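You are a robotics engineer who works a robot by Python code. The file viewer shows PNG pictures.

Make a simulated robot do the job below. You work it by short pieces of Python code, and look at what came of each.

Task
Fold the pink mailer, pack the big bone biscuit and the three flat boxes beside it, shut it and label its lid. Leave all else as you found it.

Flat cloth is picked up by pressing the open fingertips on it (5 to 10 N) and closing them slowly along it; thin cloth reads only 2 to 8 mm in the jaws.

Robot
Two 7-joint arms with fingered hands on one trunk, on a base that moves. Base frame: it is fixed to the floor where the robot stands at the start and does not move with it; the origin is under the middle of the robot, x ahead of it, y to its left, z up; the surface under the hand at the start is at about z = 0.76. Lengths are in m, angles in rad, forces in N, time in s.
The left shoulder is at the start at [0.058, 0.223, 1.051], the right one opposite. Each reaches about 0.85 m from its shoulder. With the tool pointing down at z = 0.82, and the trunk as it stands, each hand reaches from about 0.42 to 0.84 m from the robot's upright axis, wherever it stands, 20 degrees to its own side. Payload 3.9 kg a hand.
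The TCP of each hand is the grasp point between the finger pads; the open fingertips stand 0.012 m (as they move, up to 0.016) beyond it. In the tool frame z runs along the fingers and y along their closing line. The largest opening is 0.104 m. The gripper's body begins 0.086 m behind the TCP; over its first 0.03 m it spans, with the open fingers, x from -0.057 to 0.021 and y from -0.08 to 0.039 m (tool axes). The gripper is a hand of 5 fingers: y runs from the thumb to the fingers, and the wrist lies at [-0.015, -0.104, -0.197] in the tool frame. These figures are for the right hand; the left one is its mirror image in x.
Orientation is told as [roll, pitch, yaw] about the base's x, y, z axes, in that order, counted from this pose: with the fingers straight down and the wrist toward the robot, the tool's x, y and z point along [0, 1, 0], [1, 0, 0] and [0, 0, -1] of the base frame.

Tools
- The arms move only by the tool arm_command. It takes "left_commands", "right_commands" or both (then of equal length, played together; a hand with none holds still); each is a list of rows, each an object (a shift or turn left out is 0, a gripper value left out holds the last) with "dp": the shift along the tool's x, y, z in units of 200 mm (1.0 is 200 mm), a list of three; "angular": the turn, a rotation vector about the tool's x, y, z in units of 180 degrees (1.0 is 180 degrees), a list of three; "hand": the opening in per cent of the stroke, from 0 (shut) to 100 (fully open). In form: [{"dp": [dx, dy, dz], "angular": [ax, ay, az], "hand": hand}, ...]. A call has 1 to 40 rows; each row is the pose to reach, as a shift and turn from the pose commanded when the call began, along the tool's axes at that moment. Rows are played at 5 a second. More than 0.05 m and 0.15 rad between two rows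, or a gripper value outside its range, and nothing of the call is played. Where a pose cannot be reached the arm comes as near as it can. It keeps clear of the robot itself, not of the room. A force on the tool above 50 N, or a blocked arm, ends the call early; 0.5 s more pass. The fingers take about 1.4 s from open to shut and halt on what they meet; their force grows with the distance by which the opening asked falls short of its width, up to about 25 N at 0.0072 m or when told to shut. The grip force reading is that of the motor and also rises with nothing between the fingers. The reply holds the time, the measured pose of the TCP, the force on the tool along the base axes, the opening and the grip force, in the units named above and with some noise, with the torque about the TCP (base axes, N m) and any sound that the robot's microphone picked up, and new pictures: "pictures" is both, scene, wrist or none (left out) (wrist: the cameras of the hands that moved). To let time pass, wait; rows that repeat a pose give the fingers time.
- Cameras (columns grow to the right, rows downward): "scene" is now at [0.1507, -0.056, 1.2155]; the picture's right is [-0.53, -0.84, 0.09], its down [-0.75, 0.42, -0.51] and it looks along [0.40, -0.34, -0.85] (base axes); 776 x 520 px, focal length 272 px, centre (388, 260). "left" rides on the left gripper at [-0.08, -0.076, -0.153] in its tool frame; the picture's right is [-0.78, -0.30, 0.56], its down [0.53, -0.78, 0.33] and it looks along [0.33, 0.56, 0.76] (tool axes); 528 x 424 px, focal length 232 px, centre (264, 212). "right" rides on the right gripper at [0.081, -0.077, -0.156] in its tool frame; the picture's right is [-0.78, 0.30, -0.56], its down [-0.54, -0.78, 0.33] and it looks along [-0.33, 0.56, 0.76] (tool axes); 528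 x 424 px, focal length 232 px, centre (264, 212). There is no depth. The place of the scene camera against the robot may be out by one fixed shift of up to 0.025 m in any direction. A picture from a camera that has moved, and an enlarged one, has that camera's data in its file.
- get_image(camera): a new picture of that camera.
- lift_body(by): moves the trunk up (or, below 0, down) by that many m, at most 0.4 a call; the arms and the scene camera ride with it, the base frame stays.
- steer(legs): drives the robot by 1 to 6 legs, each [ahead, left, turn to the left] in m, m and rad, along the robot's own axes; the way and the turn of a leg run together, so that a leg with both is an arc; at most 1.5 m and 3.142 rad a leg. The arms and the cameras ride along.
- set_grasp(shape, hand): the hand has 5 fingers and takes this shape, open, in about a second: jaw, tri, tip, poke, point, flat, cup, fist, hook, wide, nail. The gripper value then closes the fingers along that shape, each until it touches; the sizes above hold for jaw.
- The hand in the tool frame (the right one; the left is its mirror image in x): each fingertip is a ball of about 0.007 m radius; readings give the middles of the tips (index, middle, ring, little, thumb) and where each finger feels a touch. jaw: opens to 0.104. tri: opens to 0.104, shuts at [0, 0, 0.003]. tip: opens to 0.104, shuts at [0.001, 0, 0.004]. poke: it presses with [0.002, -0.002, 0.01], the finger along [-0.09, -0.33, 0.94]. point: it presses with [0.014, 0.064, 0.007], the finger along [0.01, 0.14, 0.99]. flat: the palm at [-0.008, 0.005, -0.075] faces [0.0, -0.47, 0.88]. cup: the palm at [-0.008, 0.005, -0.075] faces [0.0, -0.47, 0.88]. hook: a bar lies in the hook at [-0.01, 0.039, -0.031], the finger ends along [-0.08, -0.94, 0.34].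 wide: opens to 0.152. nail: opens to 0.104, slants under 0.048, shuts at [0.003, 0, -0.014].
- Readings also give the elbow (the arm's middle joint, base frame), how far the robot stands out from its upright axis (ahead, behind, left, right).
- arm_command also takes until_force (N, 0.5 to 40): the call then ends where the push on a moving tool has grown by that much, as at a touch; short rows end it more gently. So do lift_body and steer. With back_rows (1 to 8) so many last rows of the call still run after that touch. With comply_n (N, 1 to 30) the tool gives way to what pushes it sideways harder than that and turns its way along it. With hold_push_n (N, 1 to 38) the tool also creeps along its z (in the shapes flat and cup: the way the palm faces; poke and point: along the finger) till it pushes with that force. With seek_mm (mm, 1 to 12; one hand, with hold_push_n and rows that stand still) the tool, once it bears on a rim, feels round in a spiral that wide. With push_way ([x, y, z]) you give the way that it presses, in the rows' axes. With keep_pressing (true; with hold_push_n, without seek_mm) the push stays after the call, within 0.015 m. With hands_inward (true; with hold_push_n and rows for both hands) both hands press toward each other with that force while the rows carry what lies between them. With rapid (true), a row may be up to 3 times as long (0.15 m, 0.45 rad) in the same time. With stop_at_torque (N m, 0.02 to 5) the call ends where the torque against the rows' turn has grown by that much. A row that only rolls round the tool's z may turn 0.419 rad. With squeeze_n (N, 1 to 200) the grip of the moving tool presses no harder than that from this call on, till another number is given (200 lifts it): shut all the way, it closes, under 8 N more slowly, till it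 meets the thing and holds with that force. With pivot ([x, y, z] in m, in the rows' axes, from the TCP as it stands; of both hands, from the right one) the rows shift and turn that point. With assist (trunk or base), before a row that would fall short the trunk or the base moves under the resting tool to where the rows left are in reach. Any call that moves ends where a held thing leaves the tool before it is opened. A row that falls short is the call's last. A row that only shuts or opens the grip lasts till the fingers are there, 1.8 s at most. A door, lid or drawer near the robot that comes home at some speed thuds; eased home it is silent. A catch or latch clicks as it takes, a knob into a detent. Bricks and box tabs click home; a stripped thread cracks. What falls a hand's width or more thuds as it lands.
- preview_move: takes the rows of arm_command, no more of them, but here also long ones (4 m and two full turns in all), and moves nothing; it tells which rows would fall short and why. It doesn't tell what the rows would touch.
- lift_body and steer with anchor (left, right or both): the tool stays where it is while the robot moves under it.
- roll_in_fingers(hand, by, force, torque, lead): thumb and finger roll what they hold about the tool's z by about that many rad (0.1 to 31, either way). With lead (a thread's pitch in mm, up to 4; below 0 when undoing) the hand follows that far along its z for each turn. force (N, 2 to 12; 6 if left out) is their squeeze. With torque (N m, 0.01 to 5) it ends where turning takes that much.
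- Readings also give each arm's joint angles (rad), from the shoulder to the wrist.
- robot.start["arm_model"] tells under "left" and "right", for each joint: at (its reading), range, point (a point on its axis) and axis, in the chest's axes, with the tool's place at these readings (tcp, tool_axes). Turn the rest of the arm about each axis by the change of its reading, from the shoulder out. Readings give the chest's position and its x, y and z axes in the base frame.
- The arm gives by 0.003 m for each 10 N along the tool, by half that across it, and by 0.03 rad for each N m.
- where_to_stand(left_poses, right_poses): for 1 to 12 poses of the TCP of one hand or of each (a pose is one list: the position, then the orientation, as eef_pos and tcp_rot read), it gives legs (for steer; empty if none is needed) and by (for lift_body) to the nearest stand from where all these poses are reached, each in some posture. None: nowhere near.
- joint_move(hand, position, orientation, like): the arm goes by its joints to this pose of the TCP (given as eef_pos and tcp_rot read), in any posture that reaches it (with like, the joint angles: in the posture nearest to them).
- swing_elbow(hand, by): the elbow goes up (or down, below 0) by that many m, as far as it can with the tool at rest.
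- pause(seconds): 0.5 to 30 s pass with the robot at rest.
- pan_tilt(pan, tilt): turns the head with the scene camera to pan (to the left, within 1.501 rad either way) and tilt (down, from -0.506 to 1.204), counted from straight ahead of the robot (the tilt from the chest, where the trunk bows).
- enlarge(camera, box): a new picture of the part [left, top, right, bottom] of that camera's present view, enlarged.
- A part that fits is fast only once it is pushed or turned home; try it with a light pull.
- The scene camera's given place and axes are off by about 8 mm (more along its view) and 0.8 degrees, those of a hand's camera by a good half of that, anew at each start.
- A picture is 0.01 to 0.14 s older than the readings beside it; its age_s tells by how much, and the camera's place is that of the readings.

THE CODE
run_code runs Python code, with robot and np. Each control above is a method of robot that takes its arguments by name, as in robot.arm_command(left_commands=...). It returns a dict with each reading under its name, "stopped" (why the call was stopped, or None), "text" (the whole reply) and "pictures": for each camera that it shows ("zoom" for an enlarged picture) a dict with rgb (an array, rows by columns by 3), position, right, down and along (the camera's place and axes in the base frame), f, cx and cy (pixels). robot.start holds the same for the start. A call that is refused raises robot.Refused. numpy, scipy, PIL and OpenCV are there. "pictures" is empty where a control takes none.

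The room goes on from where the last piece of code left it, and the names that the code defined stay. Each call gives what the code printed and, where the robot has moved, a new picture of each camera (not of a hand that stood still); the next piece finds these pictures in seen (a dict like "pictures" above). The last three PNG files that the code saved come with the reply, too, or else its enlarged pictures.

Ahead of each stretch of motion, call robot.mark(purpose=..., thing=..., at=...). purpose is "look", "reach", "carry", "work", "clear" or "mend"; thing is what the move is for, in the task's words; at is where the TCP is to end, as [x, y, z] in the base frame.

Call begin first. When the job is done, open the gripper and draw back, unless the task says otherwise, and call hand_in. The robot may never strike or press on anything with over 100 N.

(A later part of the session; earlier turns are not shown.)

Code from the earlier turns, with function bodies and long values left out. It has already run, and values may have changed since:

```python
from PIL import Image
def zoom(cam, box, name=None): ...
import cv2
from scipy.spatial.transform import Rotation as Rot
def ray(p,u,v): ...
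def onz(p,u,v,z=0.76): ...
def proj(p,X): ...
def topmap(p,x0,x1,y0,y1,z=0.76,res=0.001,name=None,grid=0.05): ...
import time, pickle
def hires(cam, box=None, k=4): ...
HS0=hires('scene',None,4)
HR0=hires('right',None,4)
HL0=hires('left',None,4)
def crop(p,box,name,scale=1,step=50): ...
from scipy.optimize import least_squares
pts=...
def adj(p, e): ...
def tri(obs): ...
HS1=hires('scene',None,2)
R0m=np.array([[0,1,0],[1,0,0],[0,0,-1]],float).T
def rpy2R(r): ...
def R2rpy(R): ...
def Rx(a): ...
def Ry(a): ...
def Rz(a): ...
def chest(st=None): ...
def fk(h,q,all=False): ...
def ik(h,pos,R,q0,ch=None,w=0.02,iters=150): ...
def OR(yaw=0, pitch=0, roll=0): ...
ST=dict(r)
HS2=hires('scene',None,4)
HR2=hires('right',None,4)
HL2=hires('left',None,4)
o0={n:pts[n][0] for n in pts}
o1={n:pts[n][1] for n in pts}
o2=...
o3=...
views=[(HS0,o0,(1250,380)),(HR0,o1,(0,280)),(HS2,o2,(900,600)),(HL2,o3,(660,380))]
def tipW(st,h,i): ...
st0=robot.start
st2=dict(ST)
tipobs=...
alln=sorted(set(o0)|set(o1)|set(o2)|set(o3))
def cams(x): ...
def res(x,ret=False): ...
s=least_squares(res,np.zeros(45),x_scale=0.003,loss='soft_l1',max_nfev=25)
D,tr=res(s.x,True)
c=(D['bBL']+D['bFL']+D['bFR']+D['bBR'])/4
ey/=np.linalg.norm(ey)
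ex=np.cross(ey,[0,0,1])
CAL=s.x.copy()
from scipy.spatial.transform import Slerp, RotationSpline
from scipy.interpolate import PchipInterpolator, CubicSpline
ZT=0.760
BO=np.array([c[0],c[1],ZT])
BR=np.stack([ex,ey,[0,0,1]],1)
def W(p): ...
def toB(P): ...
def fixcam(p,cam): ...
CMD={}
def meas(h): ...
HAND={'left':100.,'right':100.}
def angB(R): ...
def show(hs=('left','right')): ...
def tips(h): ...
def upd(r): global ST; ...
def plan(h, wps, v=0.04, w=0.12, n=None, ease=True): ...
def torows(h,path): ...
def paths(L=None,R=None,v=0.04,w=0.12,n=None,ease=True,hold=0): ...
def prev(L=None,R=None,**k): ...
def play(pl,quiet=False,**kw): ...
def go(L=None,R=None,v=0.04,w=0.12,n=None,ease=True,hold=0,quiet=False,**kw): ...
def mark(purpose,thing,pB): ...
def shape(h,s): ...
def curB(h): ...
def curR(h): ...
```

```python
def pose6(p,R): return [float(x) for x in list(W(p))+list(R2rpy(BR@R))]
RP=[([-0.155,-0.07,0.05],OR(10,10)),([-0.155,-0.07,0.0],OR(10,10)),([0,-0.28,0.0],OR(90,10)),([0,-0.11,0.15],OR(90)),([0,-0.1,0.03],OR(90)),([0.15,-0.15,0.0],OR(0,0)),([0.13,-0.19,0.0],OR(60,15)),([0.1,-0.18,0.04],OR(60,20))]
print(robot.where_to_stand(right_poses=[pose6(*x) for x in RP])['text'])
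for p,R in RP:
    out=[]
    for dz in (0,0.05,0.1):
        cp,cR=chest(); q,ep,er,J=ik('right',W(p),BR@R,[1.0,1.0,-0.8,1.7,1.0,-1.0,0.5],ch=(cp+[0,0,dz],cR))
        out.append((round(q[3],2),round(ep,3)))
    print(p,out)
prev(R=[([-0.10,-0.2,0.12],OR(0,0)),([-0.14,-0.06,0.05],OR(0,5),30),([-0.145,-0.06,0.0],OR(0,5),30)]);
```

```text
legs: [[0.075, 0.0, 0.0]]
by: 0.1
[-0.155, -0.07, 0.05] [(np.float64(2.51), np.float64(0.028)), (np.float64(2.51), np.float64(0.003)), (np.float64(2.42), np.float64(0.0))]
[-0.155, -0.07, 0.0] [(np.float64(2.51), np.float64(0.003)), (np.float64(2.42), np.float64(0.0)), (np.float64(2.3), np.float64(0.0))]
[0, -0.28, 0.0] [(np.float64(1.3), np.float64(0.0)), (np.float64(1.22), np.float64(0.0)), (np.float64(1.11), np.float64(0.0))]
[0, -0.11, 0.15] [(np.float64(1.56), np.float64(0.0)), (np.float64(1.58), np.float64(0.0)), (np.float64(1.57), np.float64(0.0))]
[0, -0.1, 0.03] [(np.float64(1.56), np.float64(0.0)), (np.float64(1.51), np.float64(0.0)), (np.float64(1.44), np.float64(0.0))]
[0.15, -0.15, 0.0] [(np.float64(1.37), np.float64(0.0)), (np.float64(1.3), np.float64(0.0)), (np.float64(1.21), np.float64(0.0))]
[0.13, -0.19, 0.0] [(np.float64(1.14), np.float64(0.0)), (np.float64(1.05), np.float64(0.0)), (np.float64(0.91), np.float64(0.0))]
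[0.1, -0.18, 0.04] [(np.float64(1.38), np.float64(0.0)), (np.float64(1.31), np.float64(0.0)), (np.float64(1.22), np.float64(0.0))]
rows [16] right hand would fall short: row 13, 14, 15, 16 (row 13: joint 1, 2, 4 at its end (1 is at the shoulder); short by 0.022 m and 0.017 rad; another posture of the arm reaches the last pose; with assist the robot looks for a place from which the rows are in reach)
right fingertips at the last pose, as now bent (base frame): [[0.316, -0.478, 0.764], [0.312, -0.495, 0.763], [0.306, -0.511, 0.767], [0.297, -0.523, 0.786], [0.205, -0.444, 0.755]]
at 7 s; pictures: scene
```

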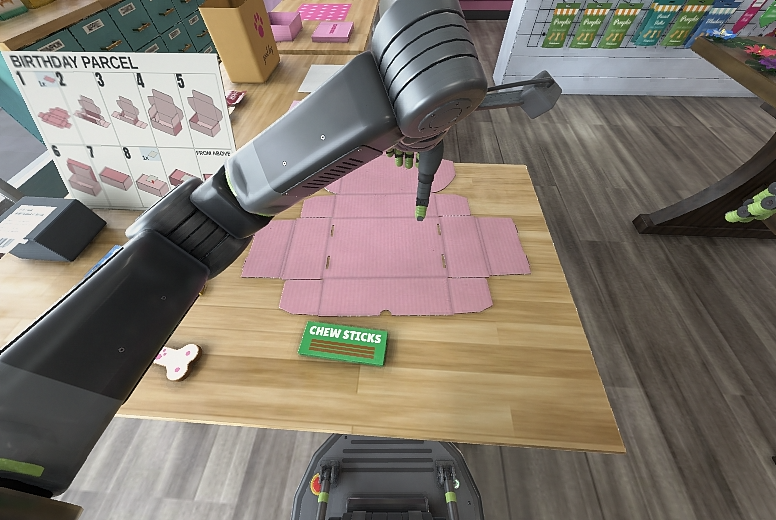

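```python
mark('reach','pink mailer',[-0.155,-0.07,0.05])
r=upd(robot.lift_body(by=0.09))
for h in('left','right'): CMD[h]=meas(h)
show(); print(ST['chest position'],ST['chest axes'],ST['stands out'])
shape('left','poke'); shape('right','nail')
prev(L=[([-0.01,0.04,0.14],OR(-40)),([-0.005,0.07,0.04],OR(-70))],R=[([-0.12,-0.2,0.16],OR(5,5)),([-0.155,-0.07,0.05],OR(10,10),30),([-0.15,-0.07,0.0],OR(10,10),30)]);
```

```text
t 8.4 stopped: None
left B [-14.7 -52.4 261.3] ypr [-0.1 -0.3  0.1] err [0. 0. 0.] F [-0.7  0.2 -0.3] gap 0.1039 ff 0.2 q [ 1.24 -0.05 -0.87  1.64  0.41 -2.01  0.99] elb [-0.18  0.2   0.27]
right B [-163.  -465.9  281.8] ypr [-0.1 -0.2  0.2] err [0. 0. 0.] F [0.3 0.  0.1] gap 0.1037 ff 0.0 q [ 0.84  2.01 -0.7   2.07  1.75 -0.91  0.25] elb [-0.57 -0.52  0.49]
[-0.0767, -0.2747, 1.1481] [[0.9378, -0.3415, -0.062], [0.3423, 0.9396, 0.0025], [0.0574, -0.0236, 0.9981]] [0.577, 0.388, 0.283, 0.596]
left poke None [[-2.0, 4.0, 3.0], [9.0, -4.0, -42.0], [26.0, -6.0, -53.0], [38.0, -9.0, -56.0], [-12.0, 1.0, -39.0]] 0.0001
right nail None [[0.0, 58.0, 3.0], [-9.0, -4.0, -46.0], [-24.0, -8.0, -51.0], [-37.0, -9.0, -56.0], [0.0, -58.0, 2.0]] 0.1036
rows [16, 16] every row is in reach
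left fingertips at the last pose, as now bent (base frame): [[0.435, -0.391, 0.799], [0.445, -0.386, 0.849], [0.461, -0.382, 0.857], [0.473, -0.381, 0.864], [0.431, -0.387, 0.843]]
right fingertips at the last pose, as now bent (base frame): [[0.311, -0.481, 0.77], [0.241, -0.479, 0.807], [0.233, -0.494, 0.811], [0.229, -0.506, 0.816], [0.197, -0.462, 0.75]]
at 11 s; pictures: scene, right, left
```

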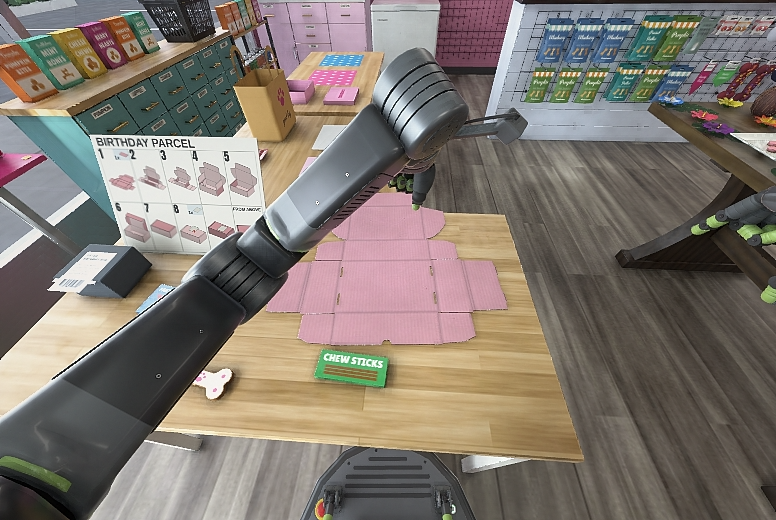

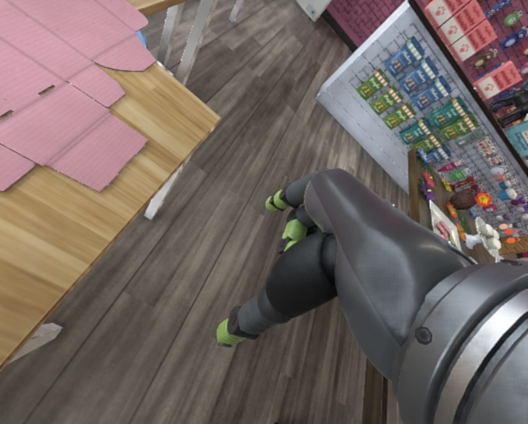

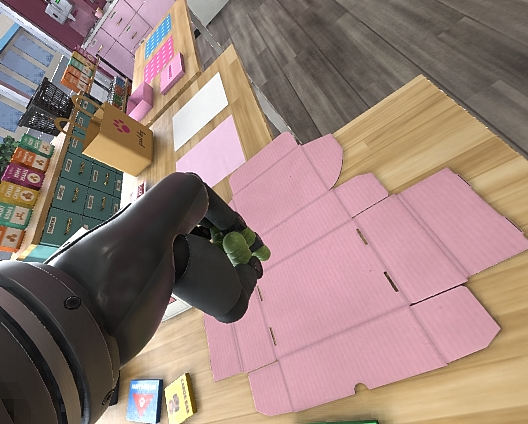

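```python
mark('reach','pink mailer front wall',[-0.15,-0.07,0.04])
go(L=[([-0.01,0.04,0.14],OR(-40)),([-0.005,0.07,0.03],OR(-70))],R=[([-0.12,-0.2,0.16],OR(5,5)),([-0.15,-0.07,0.04],OR(5,10),30)])
print(np.round(1000*np.array(ST['right_fingertips']),1)); print(tips('right')); print(tips('left'))
zoom('right',[170,170,370,330],'a.png')
zoom('scene',[330,240,520,370],'b.png')
```

```text
t 15.2 stopped: None
left B [-5.1 71.1 32. ] ypr [-70.1   0.1   0.1] err [-0.1  1.1  2. ] F [-0.3  0.5 -0.2] gap 0.0001 ff 0.1 q [ 0.92  0.5  -0.98  1.5   1.24 -1.11 -0.5 ] elb [-0.26  0.37  0.2 ]
right B [-148.6  -68.1   42.3] ypr [ 4.7 10.   0.2] err [1.4 1.9 2.3] F [-0.8  0.9  0.5] gap 0.0314 ff 0.2 q [ 0.52  0.57 -1.14  2.31 -0.08 -1.6   1.15] elb [-0.35 -0.38  0.14]
  > left joints allow a turn about the tool's z of: [2.269, -2.094]
  > right joints allow a turn about the tool's z of: [1.047, -5.236]
[[  1.7  22.5 -14.2]
 [ -9.   -3.8 -47.2]
 [-24.5  -7.3 -55.7]
 [-37.1  -7.5 -62. ]
 [  0.5 -23.1 -14.7]]
[[-129.1  -64.9   60.2]
 [-159.8  -78.2   88.1]
 [-163.4  -94.1   95.8]
 [-163.7 -106.8  101.9]
 [-173.8  -69.7   52.8]]
[[ -6.7  69.6  28.8]
 [  2.   78.1  78.8]
 [ 15.7  86.3  87.1]
 [ 26.9  91.2  94.3]
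 [-12.8  71.3  73.6]]
at 15 s; pictures: scene, right, left, a.png, b.png
```

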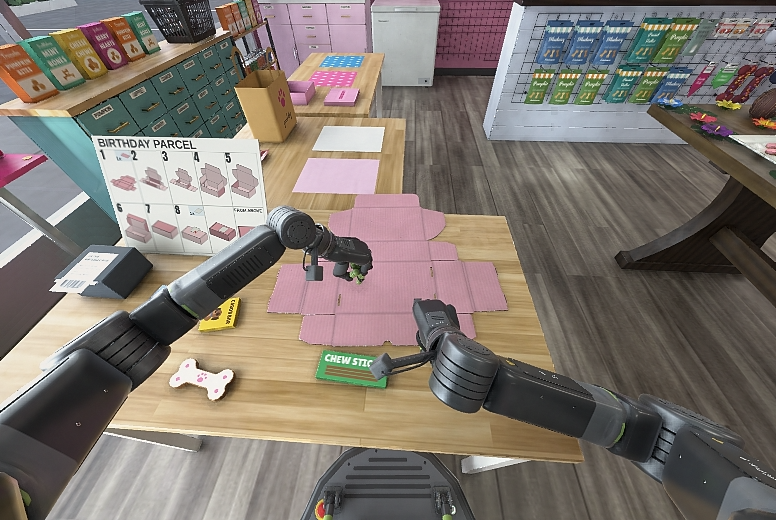

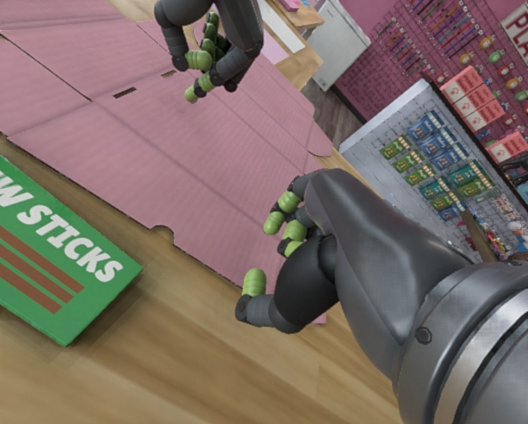

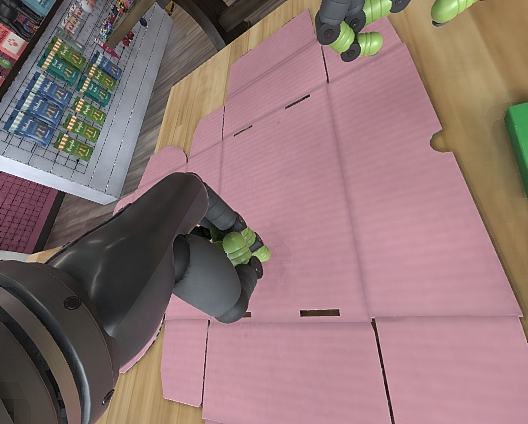

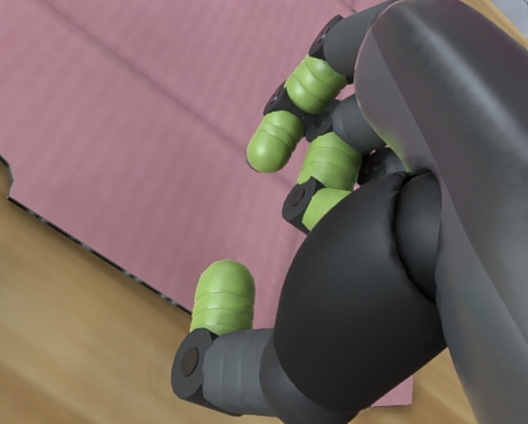

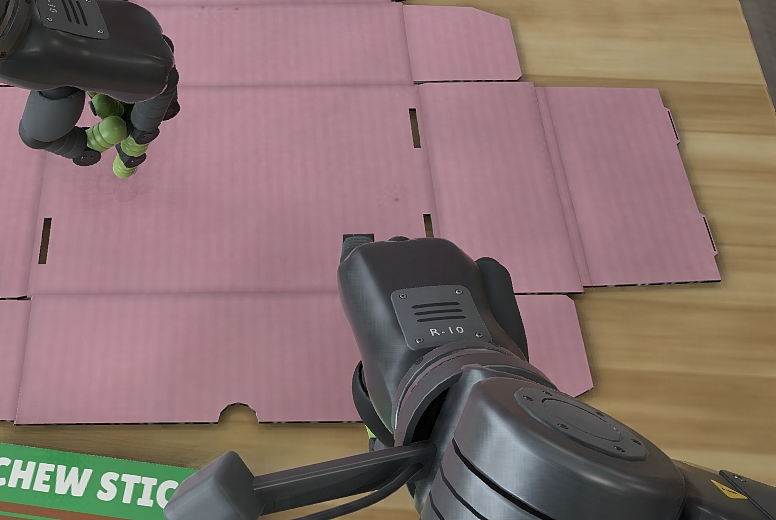

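```python
zl=zoom('left',[410,0,498,71],'a.png'); zr=zoom('right',[215,255,303,326],'b.png')
zr2=zoom('right',[240,175,328,246],'c.png')
for nm,p,cam in(('L',zl,'left'),('R',zr,'right'),('R2',zr2,'right')):
    q=fixcam(p,cam); print(nm,proj(q,tipW(ST,'right',4)),proj(q,tipW(ST,'right',0)), proj(p,tipW(ST,'right',4)),proj(p,tipW(ST,'right',0)))
```

```text
L [250.8406   2.5883] [-189.2768  220.146 ] [ 397.1753 -106.6877] [-87.3914 135.5608]
R [257.0612 145.4403] [ 351.403  -170.8378] [310.3493 148.0079] [ 398.7362 -165.6858]
R2 [107.7612 623.2403] [202.103  306.9622] [161.0493 625.8079] [249.4362 312.1142]
at 15 s; pictures: a.png, b.png, c.png
```

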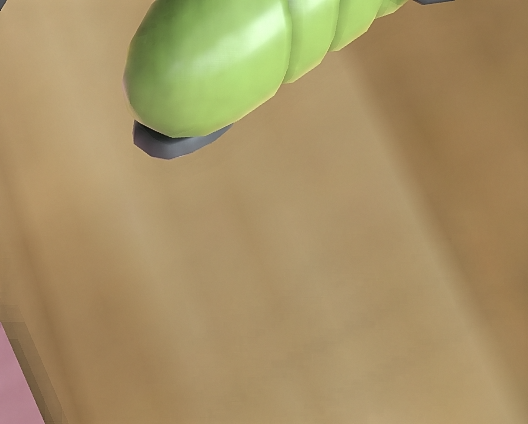

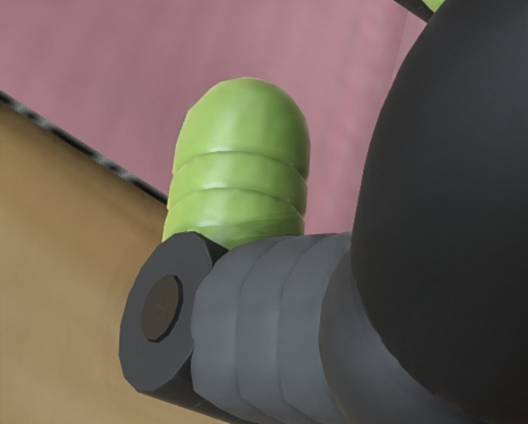

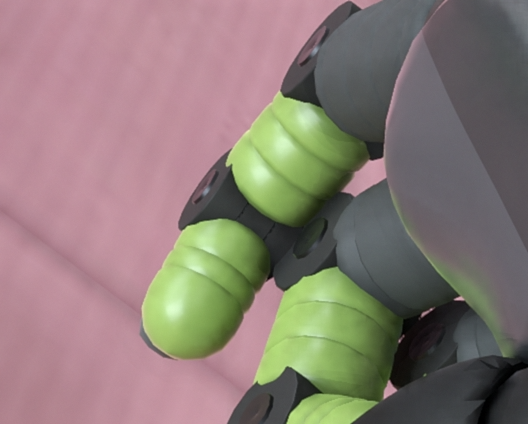

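```python
r=robot.get_image(camera='left'); print(r['text'], r.keys())
HR3=hires('right',None,4); HL3=hires('left',None,4); st3=dict(ST)
print(HL3['position'],meas('left')[0]+meas('left')[1]@[-0.08,-0.076,-0.153], HR3['position'],meas('right')[0]+meas('right')[1]@[0.081,-0.077,-0.156])
crop(HL3,[700,0,2112,1400],'a.png'); crop(HR3,[0,0,1400,1400],'b.png')
```

```text
taken dict_keys(['stopped', 'text', 'taken', 'pictures'])
[ 0.3576 -0.3137  0.9466] [ 0.3561 -0.313   0.9448] [ 0.175  -0.3647  0.9423] [ 0.1759 -0.3668  0.9427]
at 15 s; pictures: a.png, b.png
```

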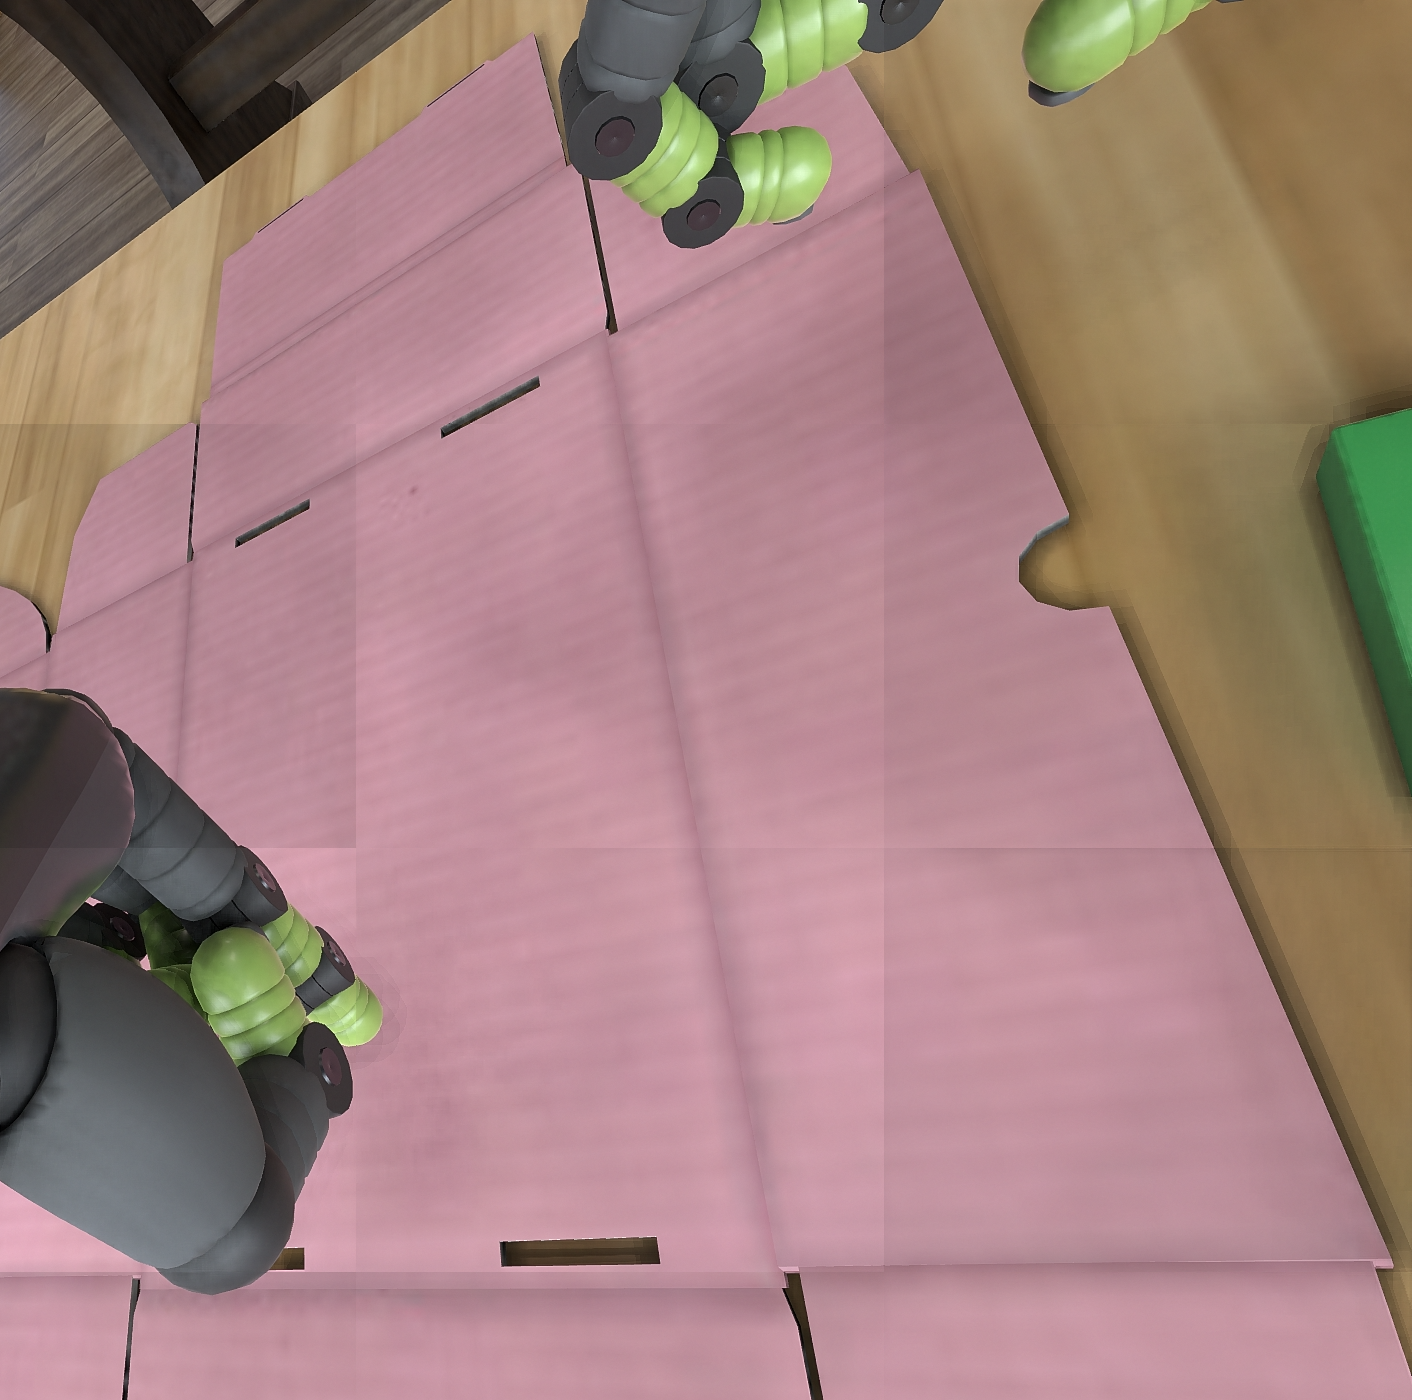

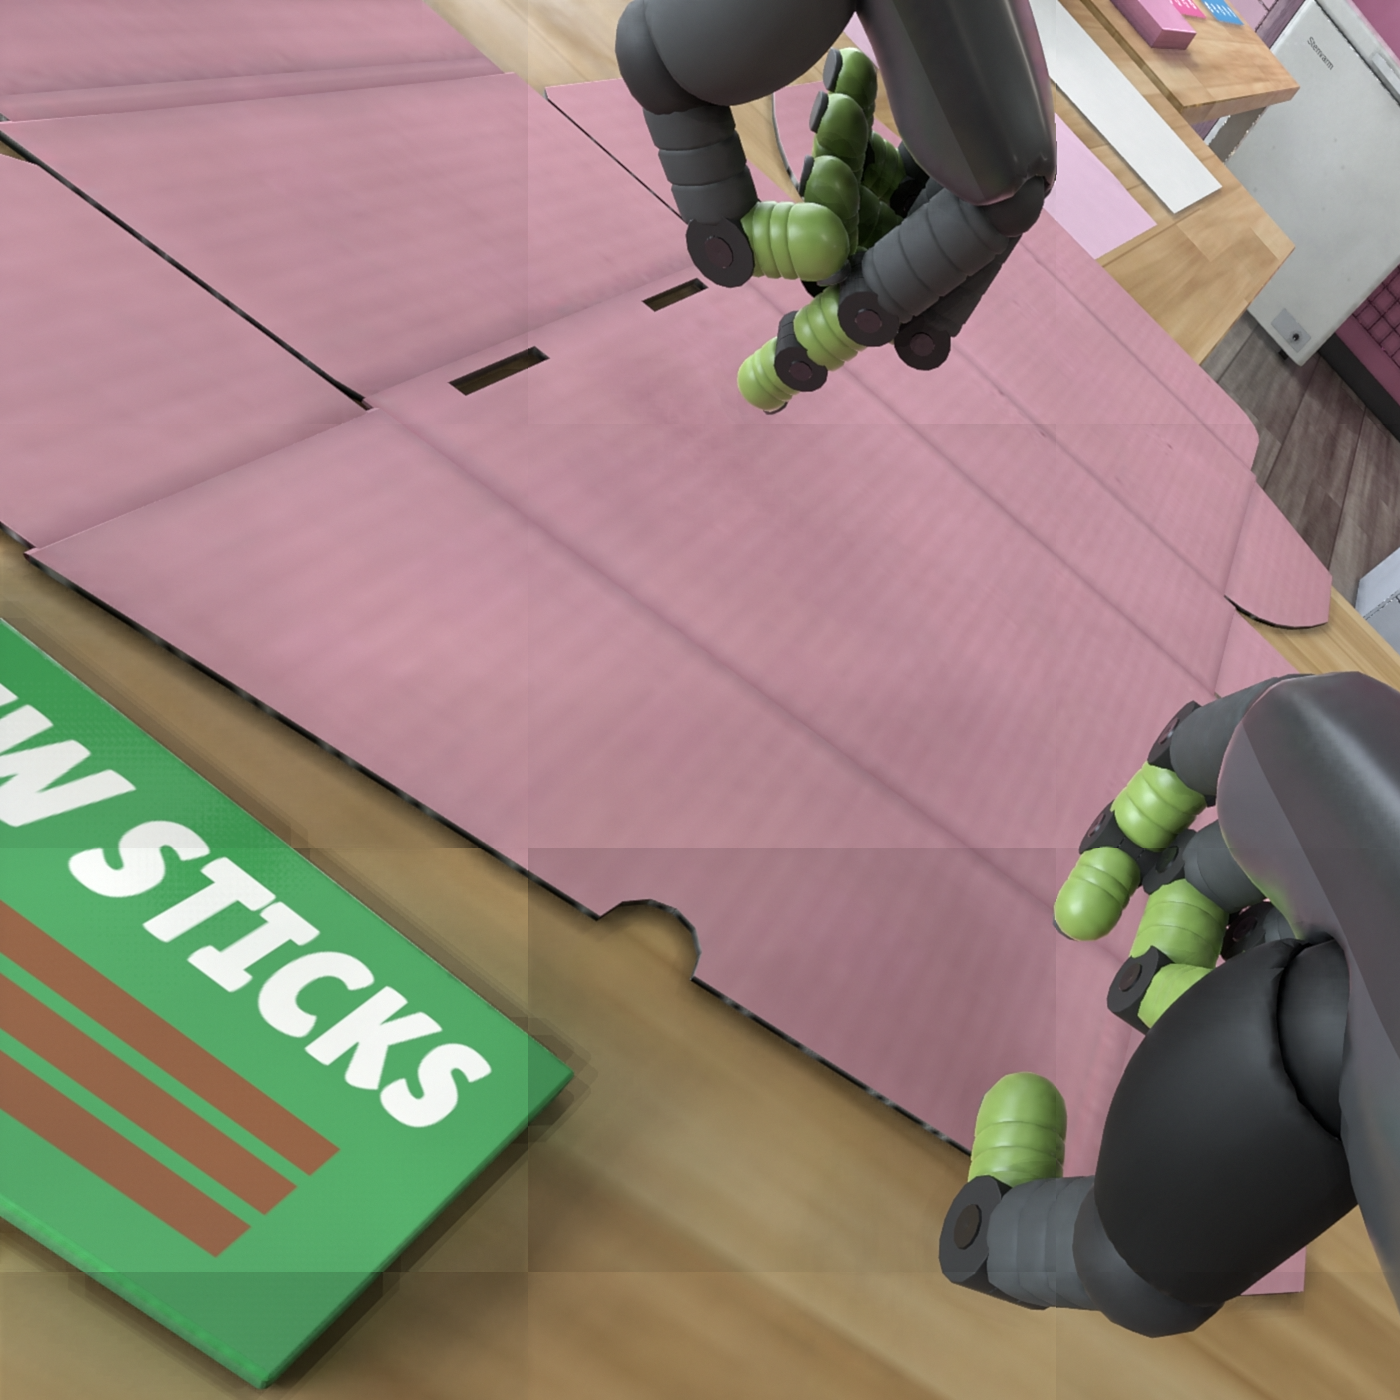

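```python
def camM(p):
    M=np.stack([p['right'],p['down'],p['along']],1); U,_,Vt=np.linalg.svd(M); return U@Vt
CT={}
for h,p in(('left',HL0),('right',HR0)):
    Rt=rpy2R(st0[h+'_tcp_rot']); CT[h]=(Rt.T@(p['position']-np.array(st0[h+'_eef_pos'])),Rt.T@camM(p))
print(CT)
def toolfrom(p,h):
    Rt=camM(p)@CT[h][1].T; return np.array(p['position'])-Rt@CT[h][0],Rt
def tipC(p,h,st,i):
    t,R=toolfrom(p,h); return t+R@np.array(st[h+'_fingertips'][i])
o4=dict(bFR=(611,334),bBR=(191,562),sRFn=(539,381),sRFf=(442,433),sRBn=(309,504),sRBf=(236,543),dot=(414,490),fwR=(920,171),nR=(1068,516),nL=(1110,607),fwL=(1393,1267),sLFf=(502,1254),sLFn=(658,1250),iwRF=(533,35),iwRB=(224,264),swRB=(203,404),beRa=(100,480),beRb=(76,533),bwR=(48,652))
o5=dict(bFL=(375,408),fwL=(24,552),nL=(600,918),nR=(694,978),sLFn=(457,388),sLFf=(541,352),sLBn=(649,305),sLBf=(702,283),swLB=(515,73),bBR=(1217,694),bwR=(1226,597),dfRb=(1329,622),dfRa=(1331,578))
views=views[:4]+[(HL3,o4,(700,0)),(HR3,o5,(0,0))]
tipobs=tipobs[:13]+[(4,tipC(HR3,'right',st3,4),(1066,48),5),(4,tipC(HR3,'right',st3,0),(800,160),5),(4,tipC(HL3,'left',st3,0),(353,1015),4),(4,tipC(HL3,'left',st3,4),(238,972),5),
 (5,tipC(HL3,'left',st3,0),(763,385),4),(5,tipC(HL3,'left',st3,4),(815,240),4),(5,tipC(HR3,'right',st3,0),(1086,908),4),(5,tipC(HR3,'right',st3,4),(1022,1115),5)]
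def res(x,ret=False):
    C=cams(x); rr=[]; X={}
    for n in alln:
        ob=[(C[i],np.array(o[n])+off+0.5) for i,(p,o,off) in enumerate(views) if n in o]
        X[n]=tri(ob)
        for cc,uv in ob: rr+=list((proj(cc,X[n])-uv)/1.5)
    tr=[(proj(C[i],P)-(np.array(uv)+views[i][2]))/sg for i,P,uv,sg in tipobs]
    if ret: return X,tr
    z=np.array([X[n][2] for n in alln])
    return np.concatenate([rr,np.ravel(tr),x[0:3]/0.006,x[3:6]/0.01,x[6:9]/0.004,x[9:12]/0.005,x[12:15]/0.005,x[15:18]/0.005,x[18:21]/0.012,x[21:]/np.tile([.0006]*3+[.0015]*3,len(views)),(z-z.mean())/0.001])
s=least_squares(res,np.r_[CAL,np.zeros(12)],x_scale=0.003,loss='soft_l1',max_nfev=20)
print(s.cost); print(s.x[:21].reshape(-1,3)); print(s.x[21:].reshape(-1,6))
D,tr=res(s.x,True); print(np.round(np.array(tr),1).tolist())
c=(D['bBL']+D['bFL']+D['bFR']+D['bBR'])/4
ey=(D['bBL']+D['bFL']-D['bFR']-D['bBR']+D['fwL']-D['fwR']+D['iwLF']-D['iwRF']+D['iwLB']-D['iwRB']); ey[2]=0; ey/=np.linalg.norm(ey); ex=np.cross(ey,[0,0,1])
print(c,np.degrees(np.arctan2(ex[1],ex[0])), np.mean([D[n][2] for n in alln]))
for n in alln: print(n, np.round(1000*np.array([(D[n]-c)@ex,(D[n]-c)@ey,D[n][2]-c[2]]),1),end='; ')
CAL=s.x.copy()
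C=cams(CAL)
ipj=tri([(C[4],(705+700,215)),(C[5],(1098,828))]); t,R=toolfrom(HR3,'right'); print('\nindex DIP hub',R.T@(ipj-t))
pip=tri([(C[4],(616+700,137)),(C[5],(1168,735))]); print('index PIP hub',R.T@(pip-t))
o,d=ray(C[5],967,1225); o=R.T@(o-t); d=R.T@d
for xx in (0.006,0.009,0.012): print('thumb IP hub',o+d*(xx-o[0])/d[0])
```

```text
{'left': (array([-0.08  , -0.0766, -0.1526]), array([[-0.7778,  0.5336,  0.332 ],
       [-0.2956, -0.7768,  0.5561],
       [ 0.5546,  0.3344,  0.762 ]])), 'right': (array([ 0.0828, -0.0767, -0.1553]), array([[-0.7746, -0.5369, -0.3342],
       [ 0.2984, -0.7763,  0.5553],
       [-0.5576,  0.3304,  0.7616]]))}
73.30699719537469
[[ 0.0033  0.0031 -0.0018]
 [-0.0052 -0.003   0.0102]
 [ 0.0065 -0.0004 -0.0021]
 [ 0.0006  0.0039  0.0093]
 [ 0.0059 -0.0016 -0.0143]
 [ 0.0048  0.0032  0.0063]
 [-0.0034 -0.0058 -0.0009]]
[[-0.0001  0.0002  0.0002 -0.0003 -0.0001 -0.0002]
 [-0.0001  0.0006 -0.0006 -0.0002 -0.0008  0.0002]
 [ 0.0001 -0.0002 -0.0002  0.0002  0.0001  0.0003]
 [-0.0003  0.0003 -0.0004 -0.0009 -0.0006  0.0001]
 [ 0.0004 -0.0003  0.0003  0.0015  0.001   0.0002]
 [ 0.0001 -0.0006  0.0005  0.0003  0.0013  0.0002]]
[[-1.7, 0.5], [0.4, 0.8], [0.6, -1.5], [0.2, 0.7], [-0.5, 0.3], [-0.3, 0.9], [0.1, 0.6], [0.2, 0.5], [-0.1, 0.2], [-0.5, -2.1], [-0.1, 0.6], [0.5, 0.3], [0.7, 0.4], [4.2, -4.5], [0.2, 1.4], [-4.0, 0.6], [-3.5, -0.1], [1.6, -2.6], [2.2, -2.1], [0.1, 2.3], [0.5, 2.8]]
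[ 0.4166 -0.4572  0.763 ] -20.054553250175726 0.7634272223762164
bBL [ 80.6 120.6  -0.4]; bBR [  80.5 -120.7    0.1]; bFL [-80.5 120.8   0.1]; bFR [ -80.6 -120.7    0.3]; beLa [137.7 194.4   1.2]; beLb [150.5 169.4   1. ]; beRa [ 139.4 -194.7    0.1]; beRb [ 149.5 -169.4    1.7]; bwL [158.2 113.4  -0.2]; bwR [ 158.8 -113.2   -0. ]; dfLa [276.3 180.7   0.8]; dfLb [224.2 180.8   0.5]; dfRa [ 279.9 -181.    -0. ]; dfRb [ 224.  -180.4    0.4]; dot [-14.9 -98.9   0.9]; dot2 [ 50.4 254.2   1. ]; feRa [-138.6 -194.5    0.7]; feRb [-151.2 -170.     0.9]; fwL [-156.3  120.6    0.1]; fwR [-156.6 -120.5   -0.2]; iwLB [ 73.1 283.4   0.2]; iwLF [-73.2 283.3   0.3]; iwRB [  73.4 -284.    -0.2]; iwRF [ -73.  -283.3    0.2]; lidL [307.9 112.2   0.8]; lidR [ 310.9 -111.4   -0.8]; nL [-156.7   11.     0.5]; nR [-156.6  -11.2    0.3]; sLBf [ 57.3 116.6   0.8]; sLBn [ 25.8 116.7   0.5]; sLFf [-25.9 116.3   0.9]; sLFn [-58.  116.5   0.8]; sRBf [  57.3 -116.5    1. ]; sRBn [  25.6 -116.5    0.5]; sRFf [ -25.9 -116.8    0.8]; sRFn [ -58.  -116.7    0.8]; swLB [ 79.  200.8   0.9]; swLF [-79.9 202.   -0.2]; swRB [  80.  -201.4    0.1]; swRF [ -80.  -201.     0.6]; 
index DIP hub [ 0.0075  0.0408 -0.0176]
index PIP hub [ 0.0099  0.0538 -0.0392]
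thumb IP hub [ 0.006  -0.0424 -0.0163]
thumb IP hub [ 0.009  -0.0437 -0.0223]
thumb IP hub [ 0.012  -0.0451 -0.0282]
at 15 s; pictures: none, as the robot has not moved
```

```python
BO=np.array([c[0],c[1],ZT]); BR=np.stack([ex,ey,[0,0,1]],1)
mark('work','pink mailer base, hold down',[-0.005,0.07,0.013])
go(L=[([-0.005,0.07,0.02],None)],R=[([-0.146,-0.07,0.008],OR(0,8),30)],quiet=True)
go(L=[(None,None)],n=3,hold_push_n=6,keep_pressing=True,push_way=[0,0,1])
print(tips('left')[0])
mark('reach','pink mailer front wall',[-0.146,-0.07,-0.003])
go(R=[([-0.146,-0.07,-0.008],None)],n=8,ease=False,until_force=1.5)
print(tips('right')[[0,4]])
```

```text
t 16.7 stopped: None
left B [-5.8 70.3 15.4] ypr [-69.8   0.1   0.1] err [0. 0. 0.] F [-0.2 -0.6  0.4] gap 0.0001 ff 0.1 q [ 0.89  0.5  -0.98  1.48  1.23 -1.08 -0.53] elb [-0.26  0.37  0.2 ]
  > left_mean force: [0.21, 0.15, 0.24]
  > left_still pressing with: 6
  > right_mean force: [0.1, -0.01, 0.03]
  > left joints allow a turn about the tool's z of: [1.745, -2.269]
[-7.3 68.8 12.2]
t 19.1 stopped: stopped in row 8 (right hand): the force on the tool changed by as much as was asked; the commanded pose now lies on the row's line, as far along as the tool got
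right B [-144.9  -69.    -4.2] ypr [ 0.2  7.8 -0.2] err [0. 0. 0.] F [-0.4 -0.9 -0.3] gap 0.0312 ff 0.1 q [ 0.46  0.53 -1.16  2.18 -0.15 -1.55  1.21] elb [-0.36 -0.37  0.12]
  > left_still pressing with: 6
  > left_touch: [[-0.0054, 0.0023, 0.0098], -, -, -, -]
  > right_touch: [-, -, -, -, [-0.0028, -0.0264, -0.0062]]
  > right joints allow a turn about the tool's z of: [1.047, -5.236]
  > stopped in row 8 (right hand): the force on the tool changed by as much as was asked; the commanded pose now lies on the row's line, as far along as the tool got
[[-124.6  -67.1   12.9]
 [-169.7  -66.7    7.9]]
at 19 s; pictures: scene, right, left
```

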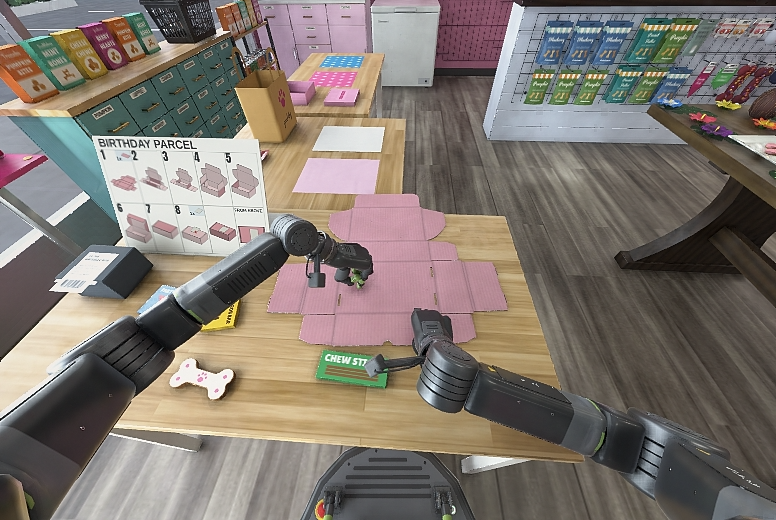

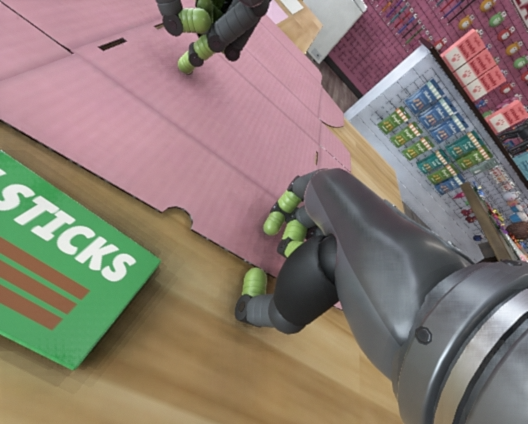

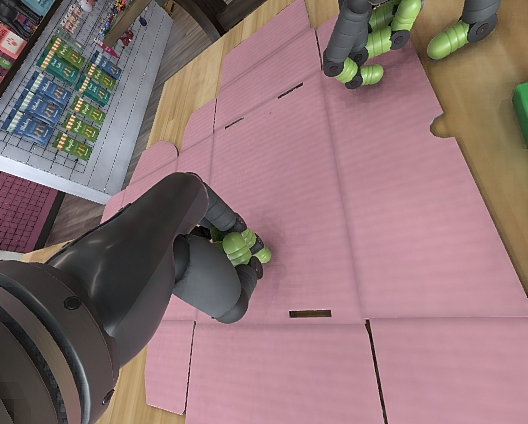

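```python
zl=zoom('left',[405,5,493,76],'a.png'); zr=zoom('right',[215,245,303,316],'b.png')
show()
print(ST['right_fingertips'])
```

```text
t 19.1 stopped: stopped in row 8 (right hand): the force on the tool changed by as much as was asked; the commanded pose now lies on the row's line, as far along as the tool got
left B [-5.5 70.2 12.6] ypr [-70.    0.4   0.3] err [ 0.3 -0.1 -2.8] F [1.1 0.6 6. ] gap 0.0001 ff 0.2 q [ 0.89  0.49 -0.98  1.47  1.23 -1.08 -0.54] elb [-0.26  0.37  0.2 ]
right B [-144.9  -69.    -4.2] ypr [ 0.2  7.8 -0.2] err [0. 0. 0.] F [-0.4 -0.9 -0.3] gap 0.0312 ff 0.1 q [ 0.46  0.53 -1.16  2.18 -0.15 -1.55  1.21] elb [-0.36 -0.37  0.12]
  > left_still pressing with: 6
  > left_touch: [[-0.0054, 0.0023, 0.0098], -, -, -, -]
  > right_touch: [-, -, -, -, [-0.0028, -0.0264, -0.0062]]
  > right joints allow a turn about the tool's z of: [1.047, -5.236]
  > stopped in row 8 (right hand): the force on the tool changed by as much as was asked; the commanded pose now lies on the row's line, as far along as the tool got
[[0.0017, 0.0225, -0.0142], [-0.0094, -0.0035, -0.0466], [-0.0245, -0.0073, -0.0557], [-0.0371, -0.0075, -0.062], [0.0023, -0.0229, -0.0154]]
at 19 s; pictures: a.png, b.png
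```

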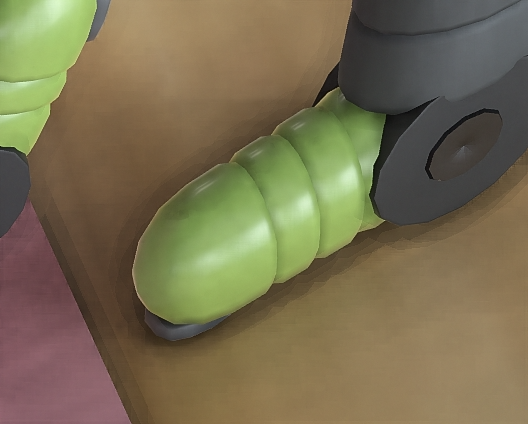

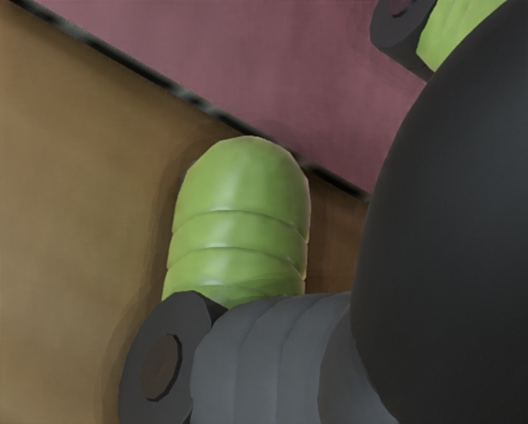

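```python
mark('work','pink mailer front wall',[-0.132,-0.069,-0.005])
p=curB('right')
go(R=[(p+[0.003,0,-0.001],None),(p+[0.013,0,-0.001],None)],n=6,ease=False,until_force=5)
print(tips('right')[[0,4]]); print(ST['left_contact_force'])
zl=zoom('left',[350,5,482,111],'a.png'); zr=zoom('right',[200,220,332,326],'b.png')
```

```text
t 21.1 stopped: stopped in row 6 (right hand): the force on the tool changed by as much as was asked; the commanded pose now lies on the row's line, as far along as the tool got
right B [-134.4  -69.    -4.2] ypr [ 0.2  7.8 -0.1] err [0. 0. 0.] F [-1.8 -0.9  0. ] gap 0.0322 ff 0.2 q [ 0.48  0.52 -1.14  2.15 -0.13 -1.54  1.2 ] elb [-0.36 -0.37  0.12]
  > left_still pressing with: 6
  > left_touch: [[-0.0052, 0.0053, 0.0111], -, -, -, -]
  > right_touch: [-, -, -, -, [-0.0029, -0.022, -0.0068]]
  > right joints allow a turn about the tool's z of: [1.047, -4.887]
  > stopped in row 6 (right hand): the force on the tool changed by as much as was asked; the commanded pose now lies on the row's line, as far along as the tool got
[[-114.   -67.3   12.9]
 [-159.8  -68.     7.8]]
[0.4, -0.7, 6.3]
at 21 s; pictures: scene, right, a.png, b.png
```

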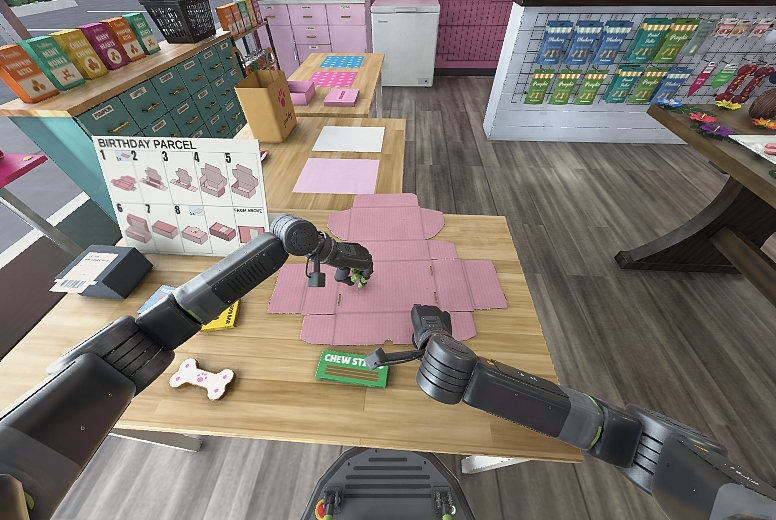

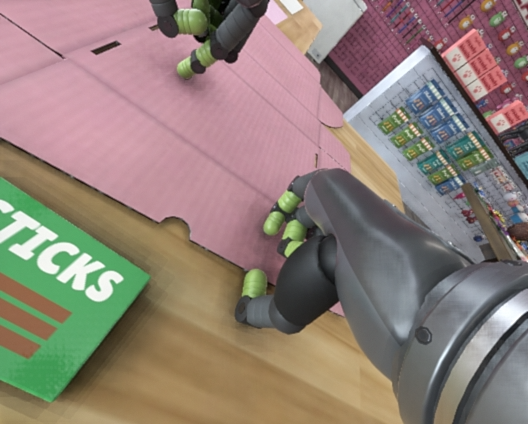

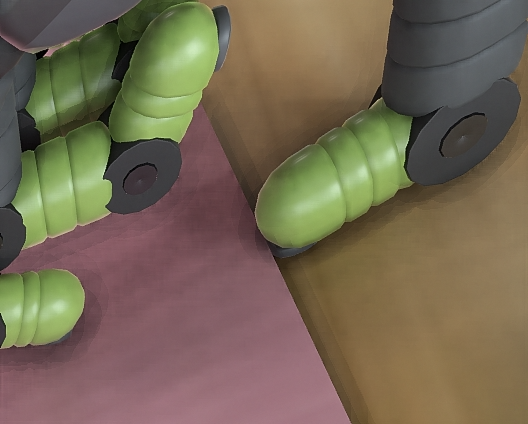

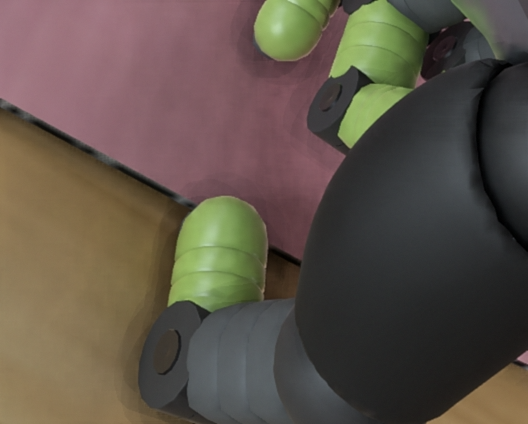

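```python
A=fixcam(zl,'left'); Bc=fixcam(zr,'right')
hub=toB(tri([(A,(464,138)),(Bc,(167,351))])); ball=toB(tri([(A,(297,207)),(Bc,(221,243))]))
print('hub',hub,'ball',ball,tips('right')[4], ST['right_fingertips'][4])
print('nail front on table?',toB(onz(A,272,252,ZT+0.001)),'edge',toB(onz(A,350,420,ZT+0.003)),toB(onz(A,205,110,ZT+0.003)))
print('edge R',toB(onz(Bc,0,100,ZT+0.003)),toB(onz(Bc,300,258,ZT+0.003)))
def smap(name='a.png',cam='scene',box=None,k=4,x=(-0.25,0.4),y=(-0.36,0.36),z=0.003,res=0.0007,p=None):
    p=p or fixcam(hires(cam,box,k),cam)
    xs=np.arange(x[1],x[0],-res); ys=np.arange(y[1],y[0],-res)
    XX,YY=np.meshgrid(xs,ys,indexing='ij'); P=np.stack([XX,YY,np.full_like(XX,z)],-1)@BR.T+BO
    uv=proj(p,P).astype(np.float32); im=np.ascontiguousarray(cv2.remap(p['rgb'],uv[...,0],uv[...,1],cv2.INTER_LINEAR))
    ov=im.copy()
    for g in np.arange(-1,1,0.04):
        if x[0]<g<x[1]: r_=int(round((x[1]-g)/res)); cv2.line(ov,(0,r_),(im.shape[1],r_),(0,0,255),1); cv2.putText(im,'%d'%round(g*1000),(2,r_-2),0,0.4,(0,0,255),1); cv2.putText(ov,'%d'%round(g*1000),(2,r_-2),0,0.4,(0,0,255),1)
        if y[0]<g<y[1]: c_=int(round((y[1]-g)/res)); cv2.line(ov,(c_,0),(c_,im.shape[0]),(0,0,255),1); cv2.putText(im,'%d'%round(g*1000),(c_+2,12),0,0.4,(0,0,255),1); cv2.putText(ov,'%d'%round(g*1000),(c_+2,12),0,0.4,(0,0,255),1)
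    im=cv2.addWeighted(ov,0.3,im,0.7,0); Image.fromarray(im).save(name); return p
smap(box=[240,170,560,400]);
```

```text
hub [-0.183  -0.0602  0.0123] ball [-0.1599 -0.0677  0.0078] [-159.8  -68.     7.8] [0.0011, -0.0236, -0.0153]
nail front on table? [-0.1549 -0.0673  0.001 ] edge [-0.155  -0.0182  0.003 ] [-0.1538 -0.1146  0.003 ]
edge R [-0.1541 -0.0216  0.003 ] [-0.1526 -0.0877  0.003 ]
at 21 s; pictures: a.png
```

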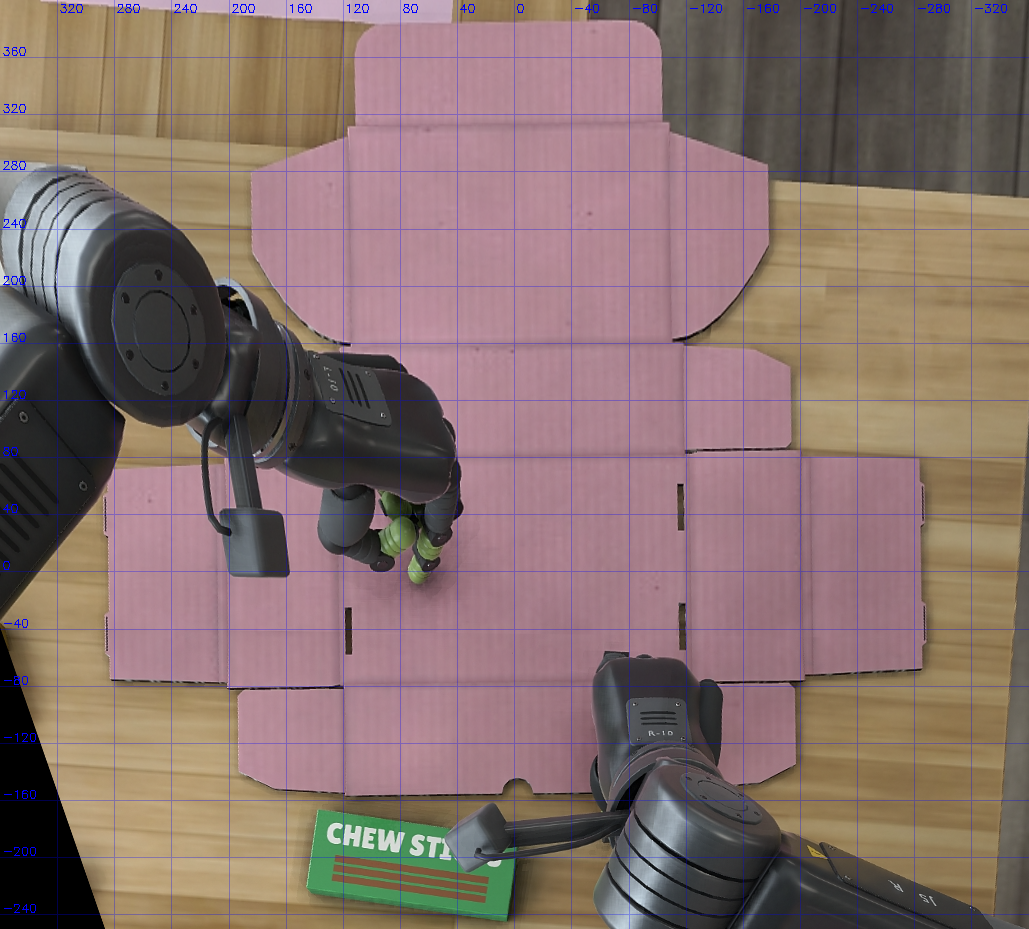

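```python
def way(h,dB): return [float(x) for x in curR(h).T@(np.array(dB,float)/np.linalg.norm(dB))]
mark('work','pink mailer base, hold down',[-0.005,0.07,0.012])
CMD['left']=meas('left')
go(L=[(None,None)],n=3,hold_push_n=13,keep_pressing=True,push_way=[0,0,1])
mark('work','pink mailer front wall',[-0.130,-0.069,0.010])
p=curB('right')
pl={'right':[(CMD['right'][0],CMD['right'][1],30)]*3+[(W(p+[0.0003*z*z/10,0,z/1000]),CMD['right'][1],30) for z in (1,2.5,4.5,7,10,13)]}
play(pl,hold_push_n=4,push_way=way('right',[1,0,0]))
print(tips('right')[[0,4]]); print(ST['left_contact_force'])
zl=zoom('left',[300,0,476,141],'a.png'); zr=zoom('right',[150,180,326,321],'b.png')
```

```text
t 22.2 stopped: None
left B [-3.5 67.9 13.9] ypr [-69.8   0.8   0.4] err [0. 0. 0.] F [ 3.3 -2.2 10.9] gap 0.0001 ff 0.1 q [ 0.89  0.49 -0.98  1.46  1.23 -1.07 -0.54] elb [-0.26  0.37  0.2 ]
  > left_mean force: [0.87, -1.82, 10.17]
  > left_still pressing with: 13
  > left_touch: [[-0.0049, 0.0036, 0.0109], -, -, -, -]
  > right_mean force: [-1.5, 0.48, 1.53]
  > right_touch: [-, -, -, -, [-0.0021, -0.0214, -0.0078]]
  > left joints allow a turn about the tool's z of: [1.745, -2.443]
t 24.5 stopped: None
right B [-126.9  -68.7    9.9] ypr [ 0.2  7.9 -0.1] err [0. 0. 0.] F [-0.2 -0.2  0.1] gap 0.0318 ff 0.0 q [ 0.5   0.52 -1.12  2.17 -0.1  -1.56  1.18] elb [-0.35 -0.36  0.13]
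  > left_still pressing with: 13
  > left_touch: [[-0.0069, -0.0087, 0.0074], -, -, -, -]
  > right joints allow a turn about the tool's z of: [1.047, -4.887]
[[-106.6  -66.9   27.1]
 [-151.6  -67.8   21.6]]
[-0.2, -1.9, 12.3]
at 25 s; pictures: scene, right, left, a.png, b.png
```

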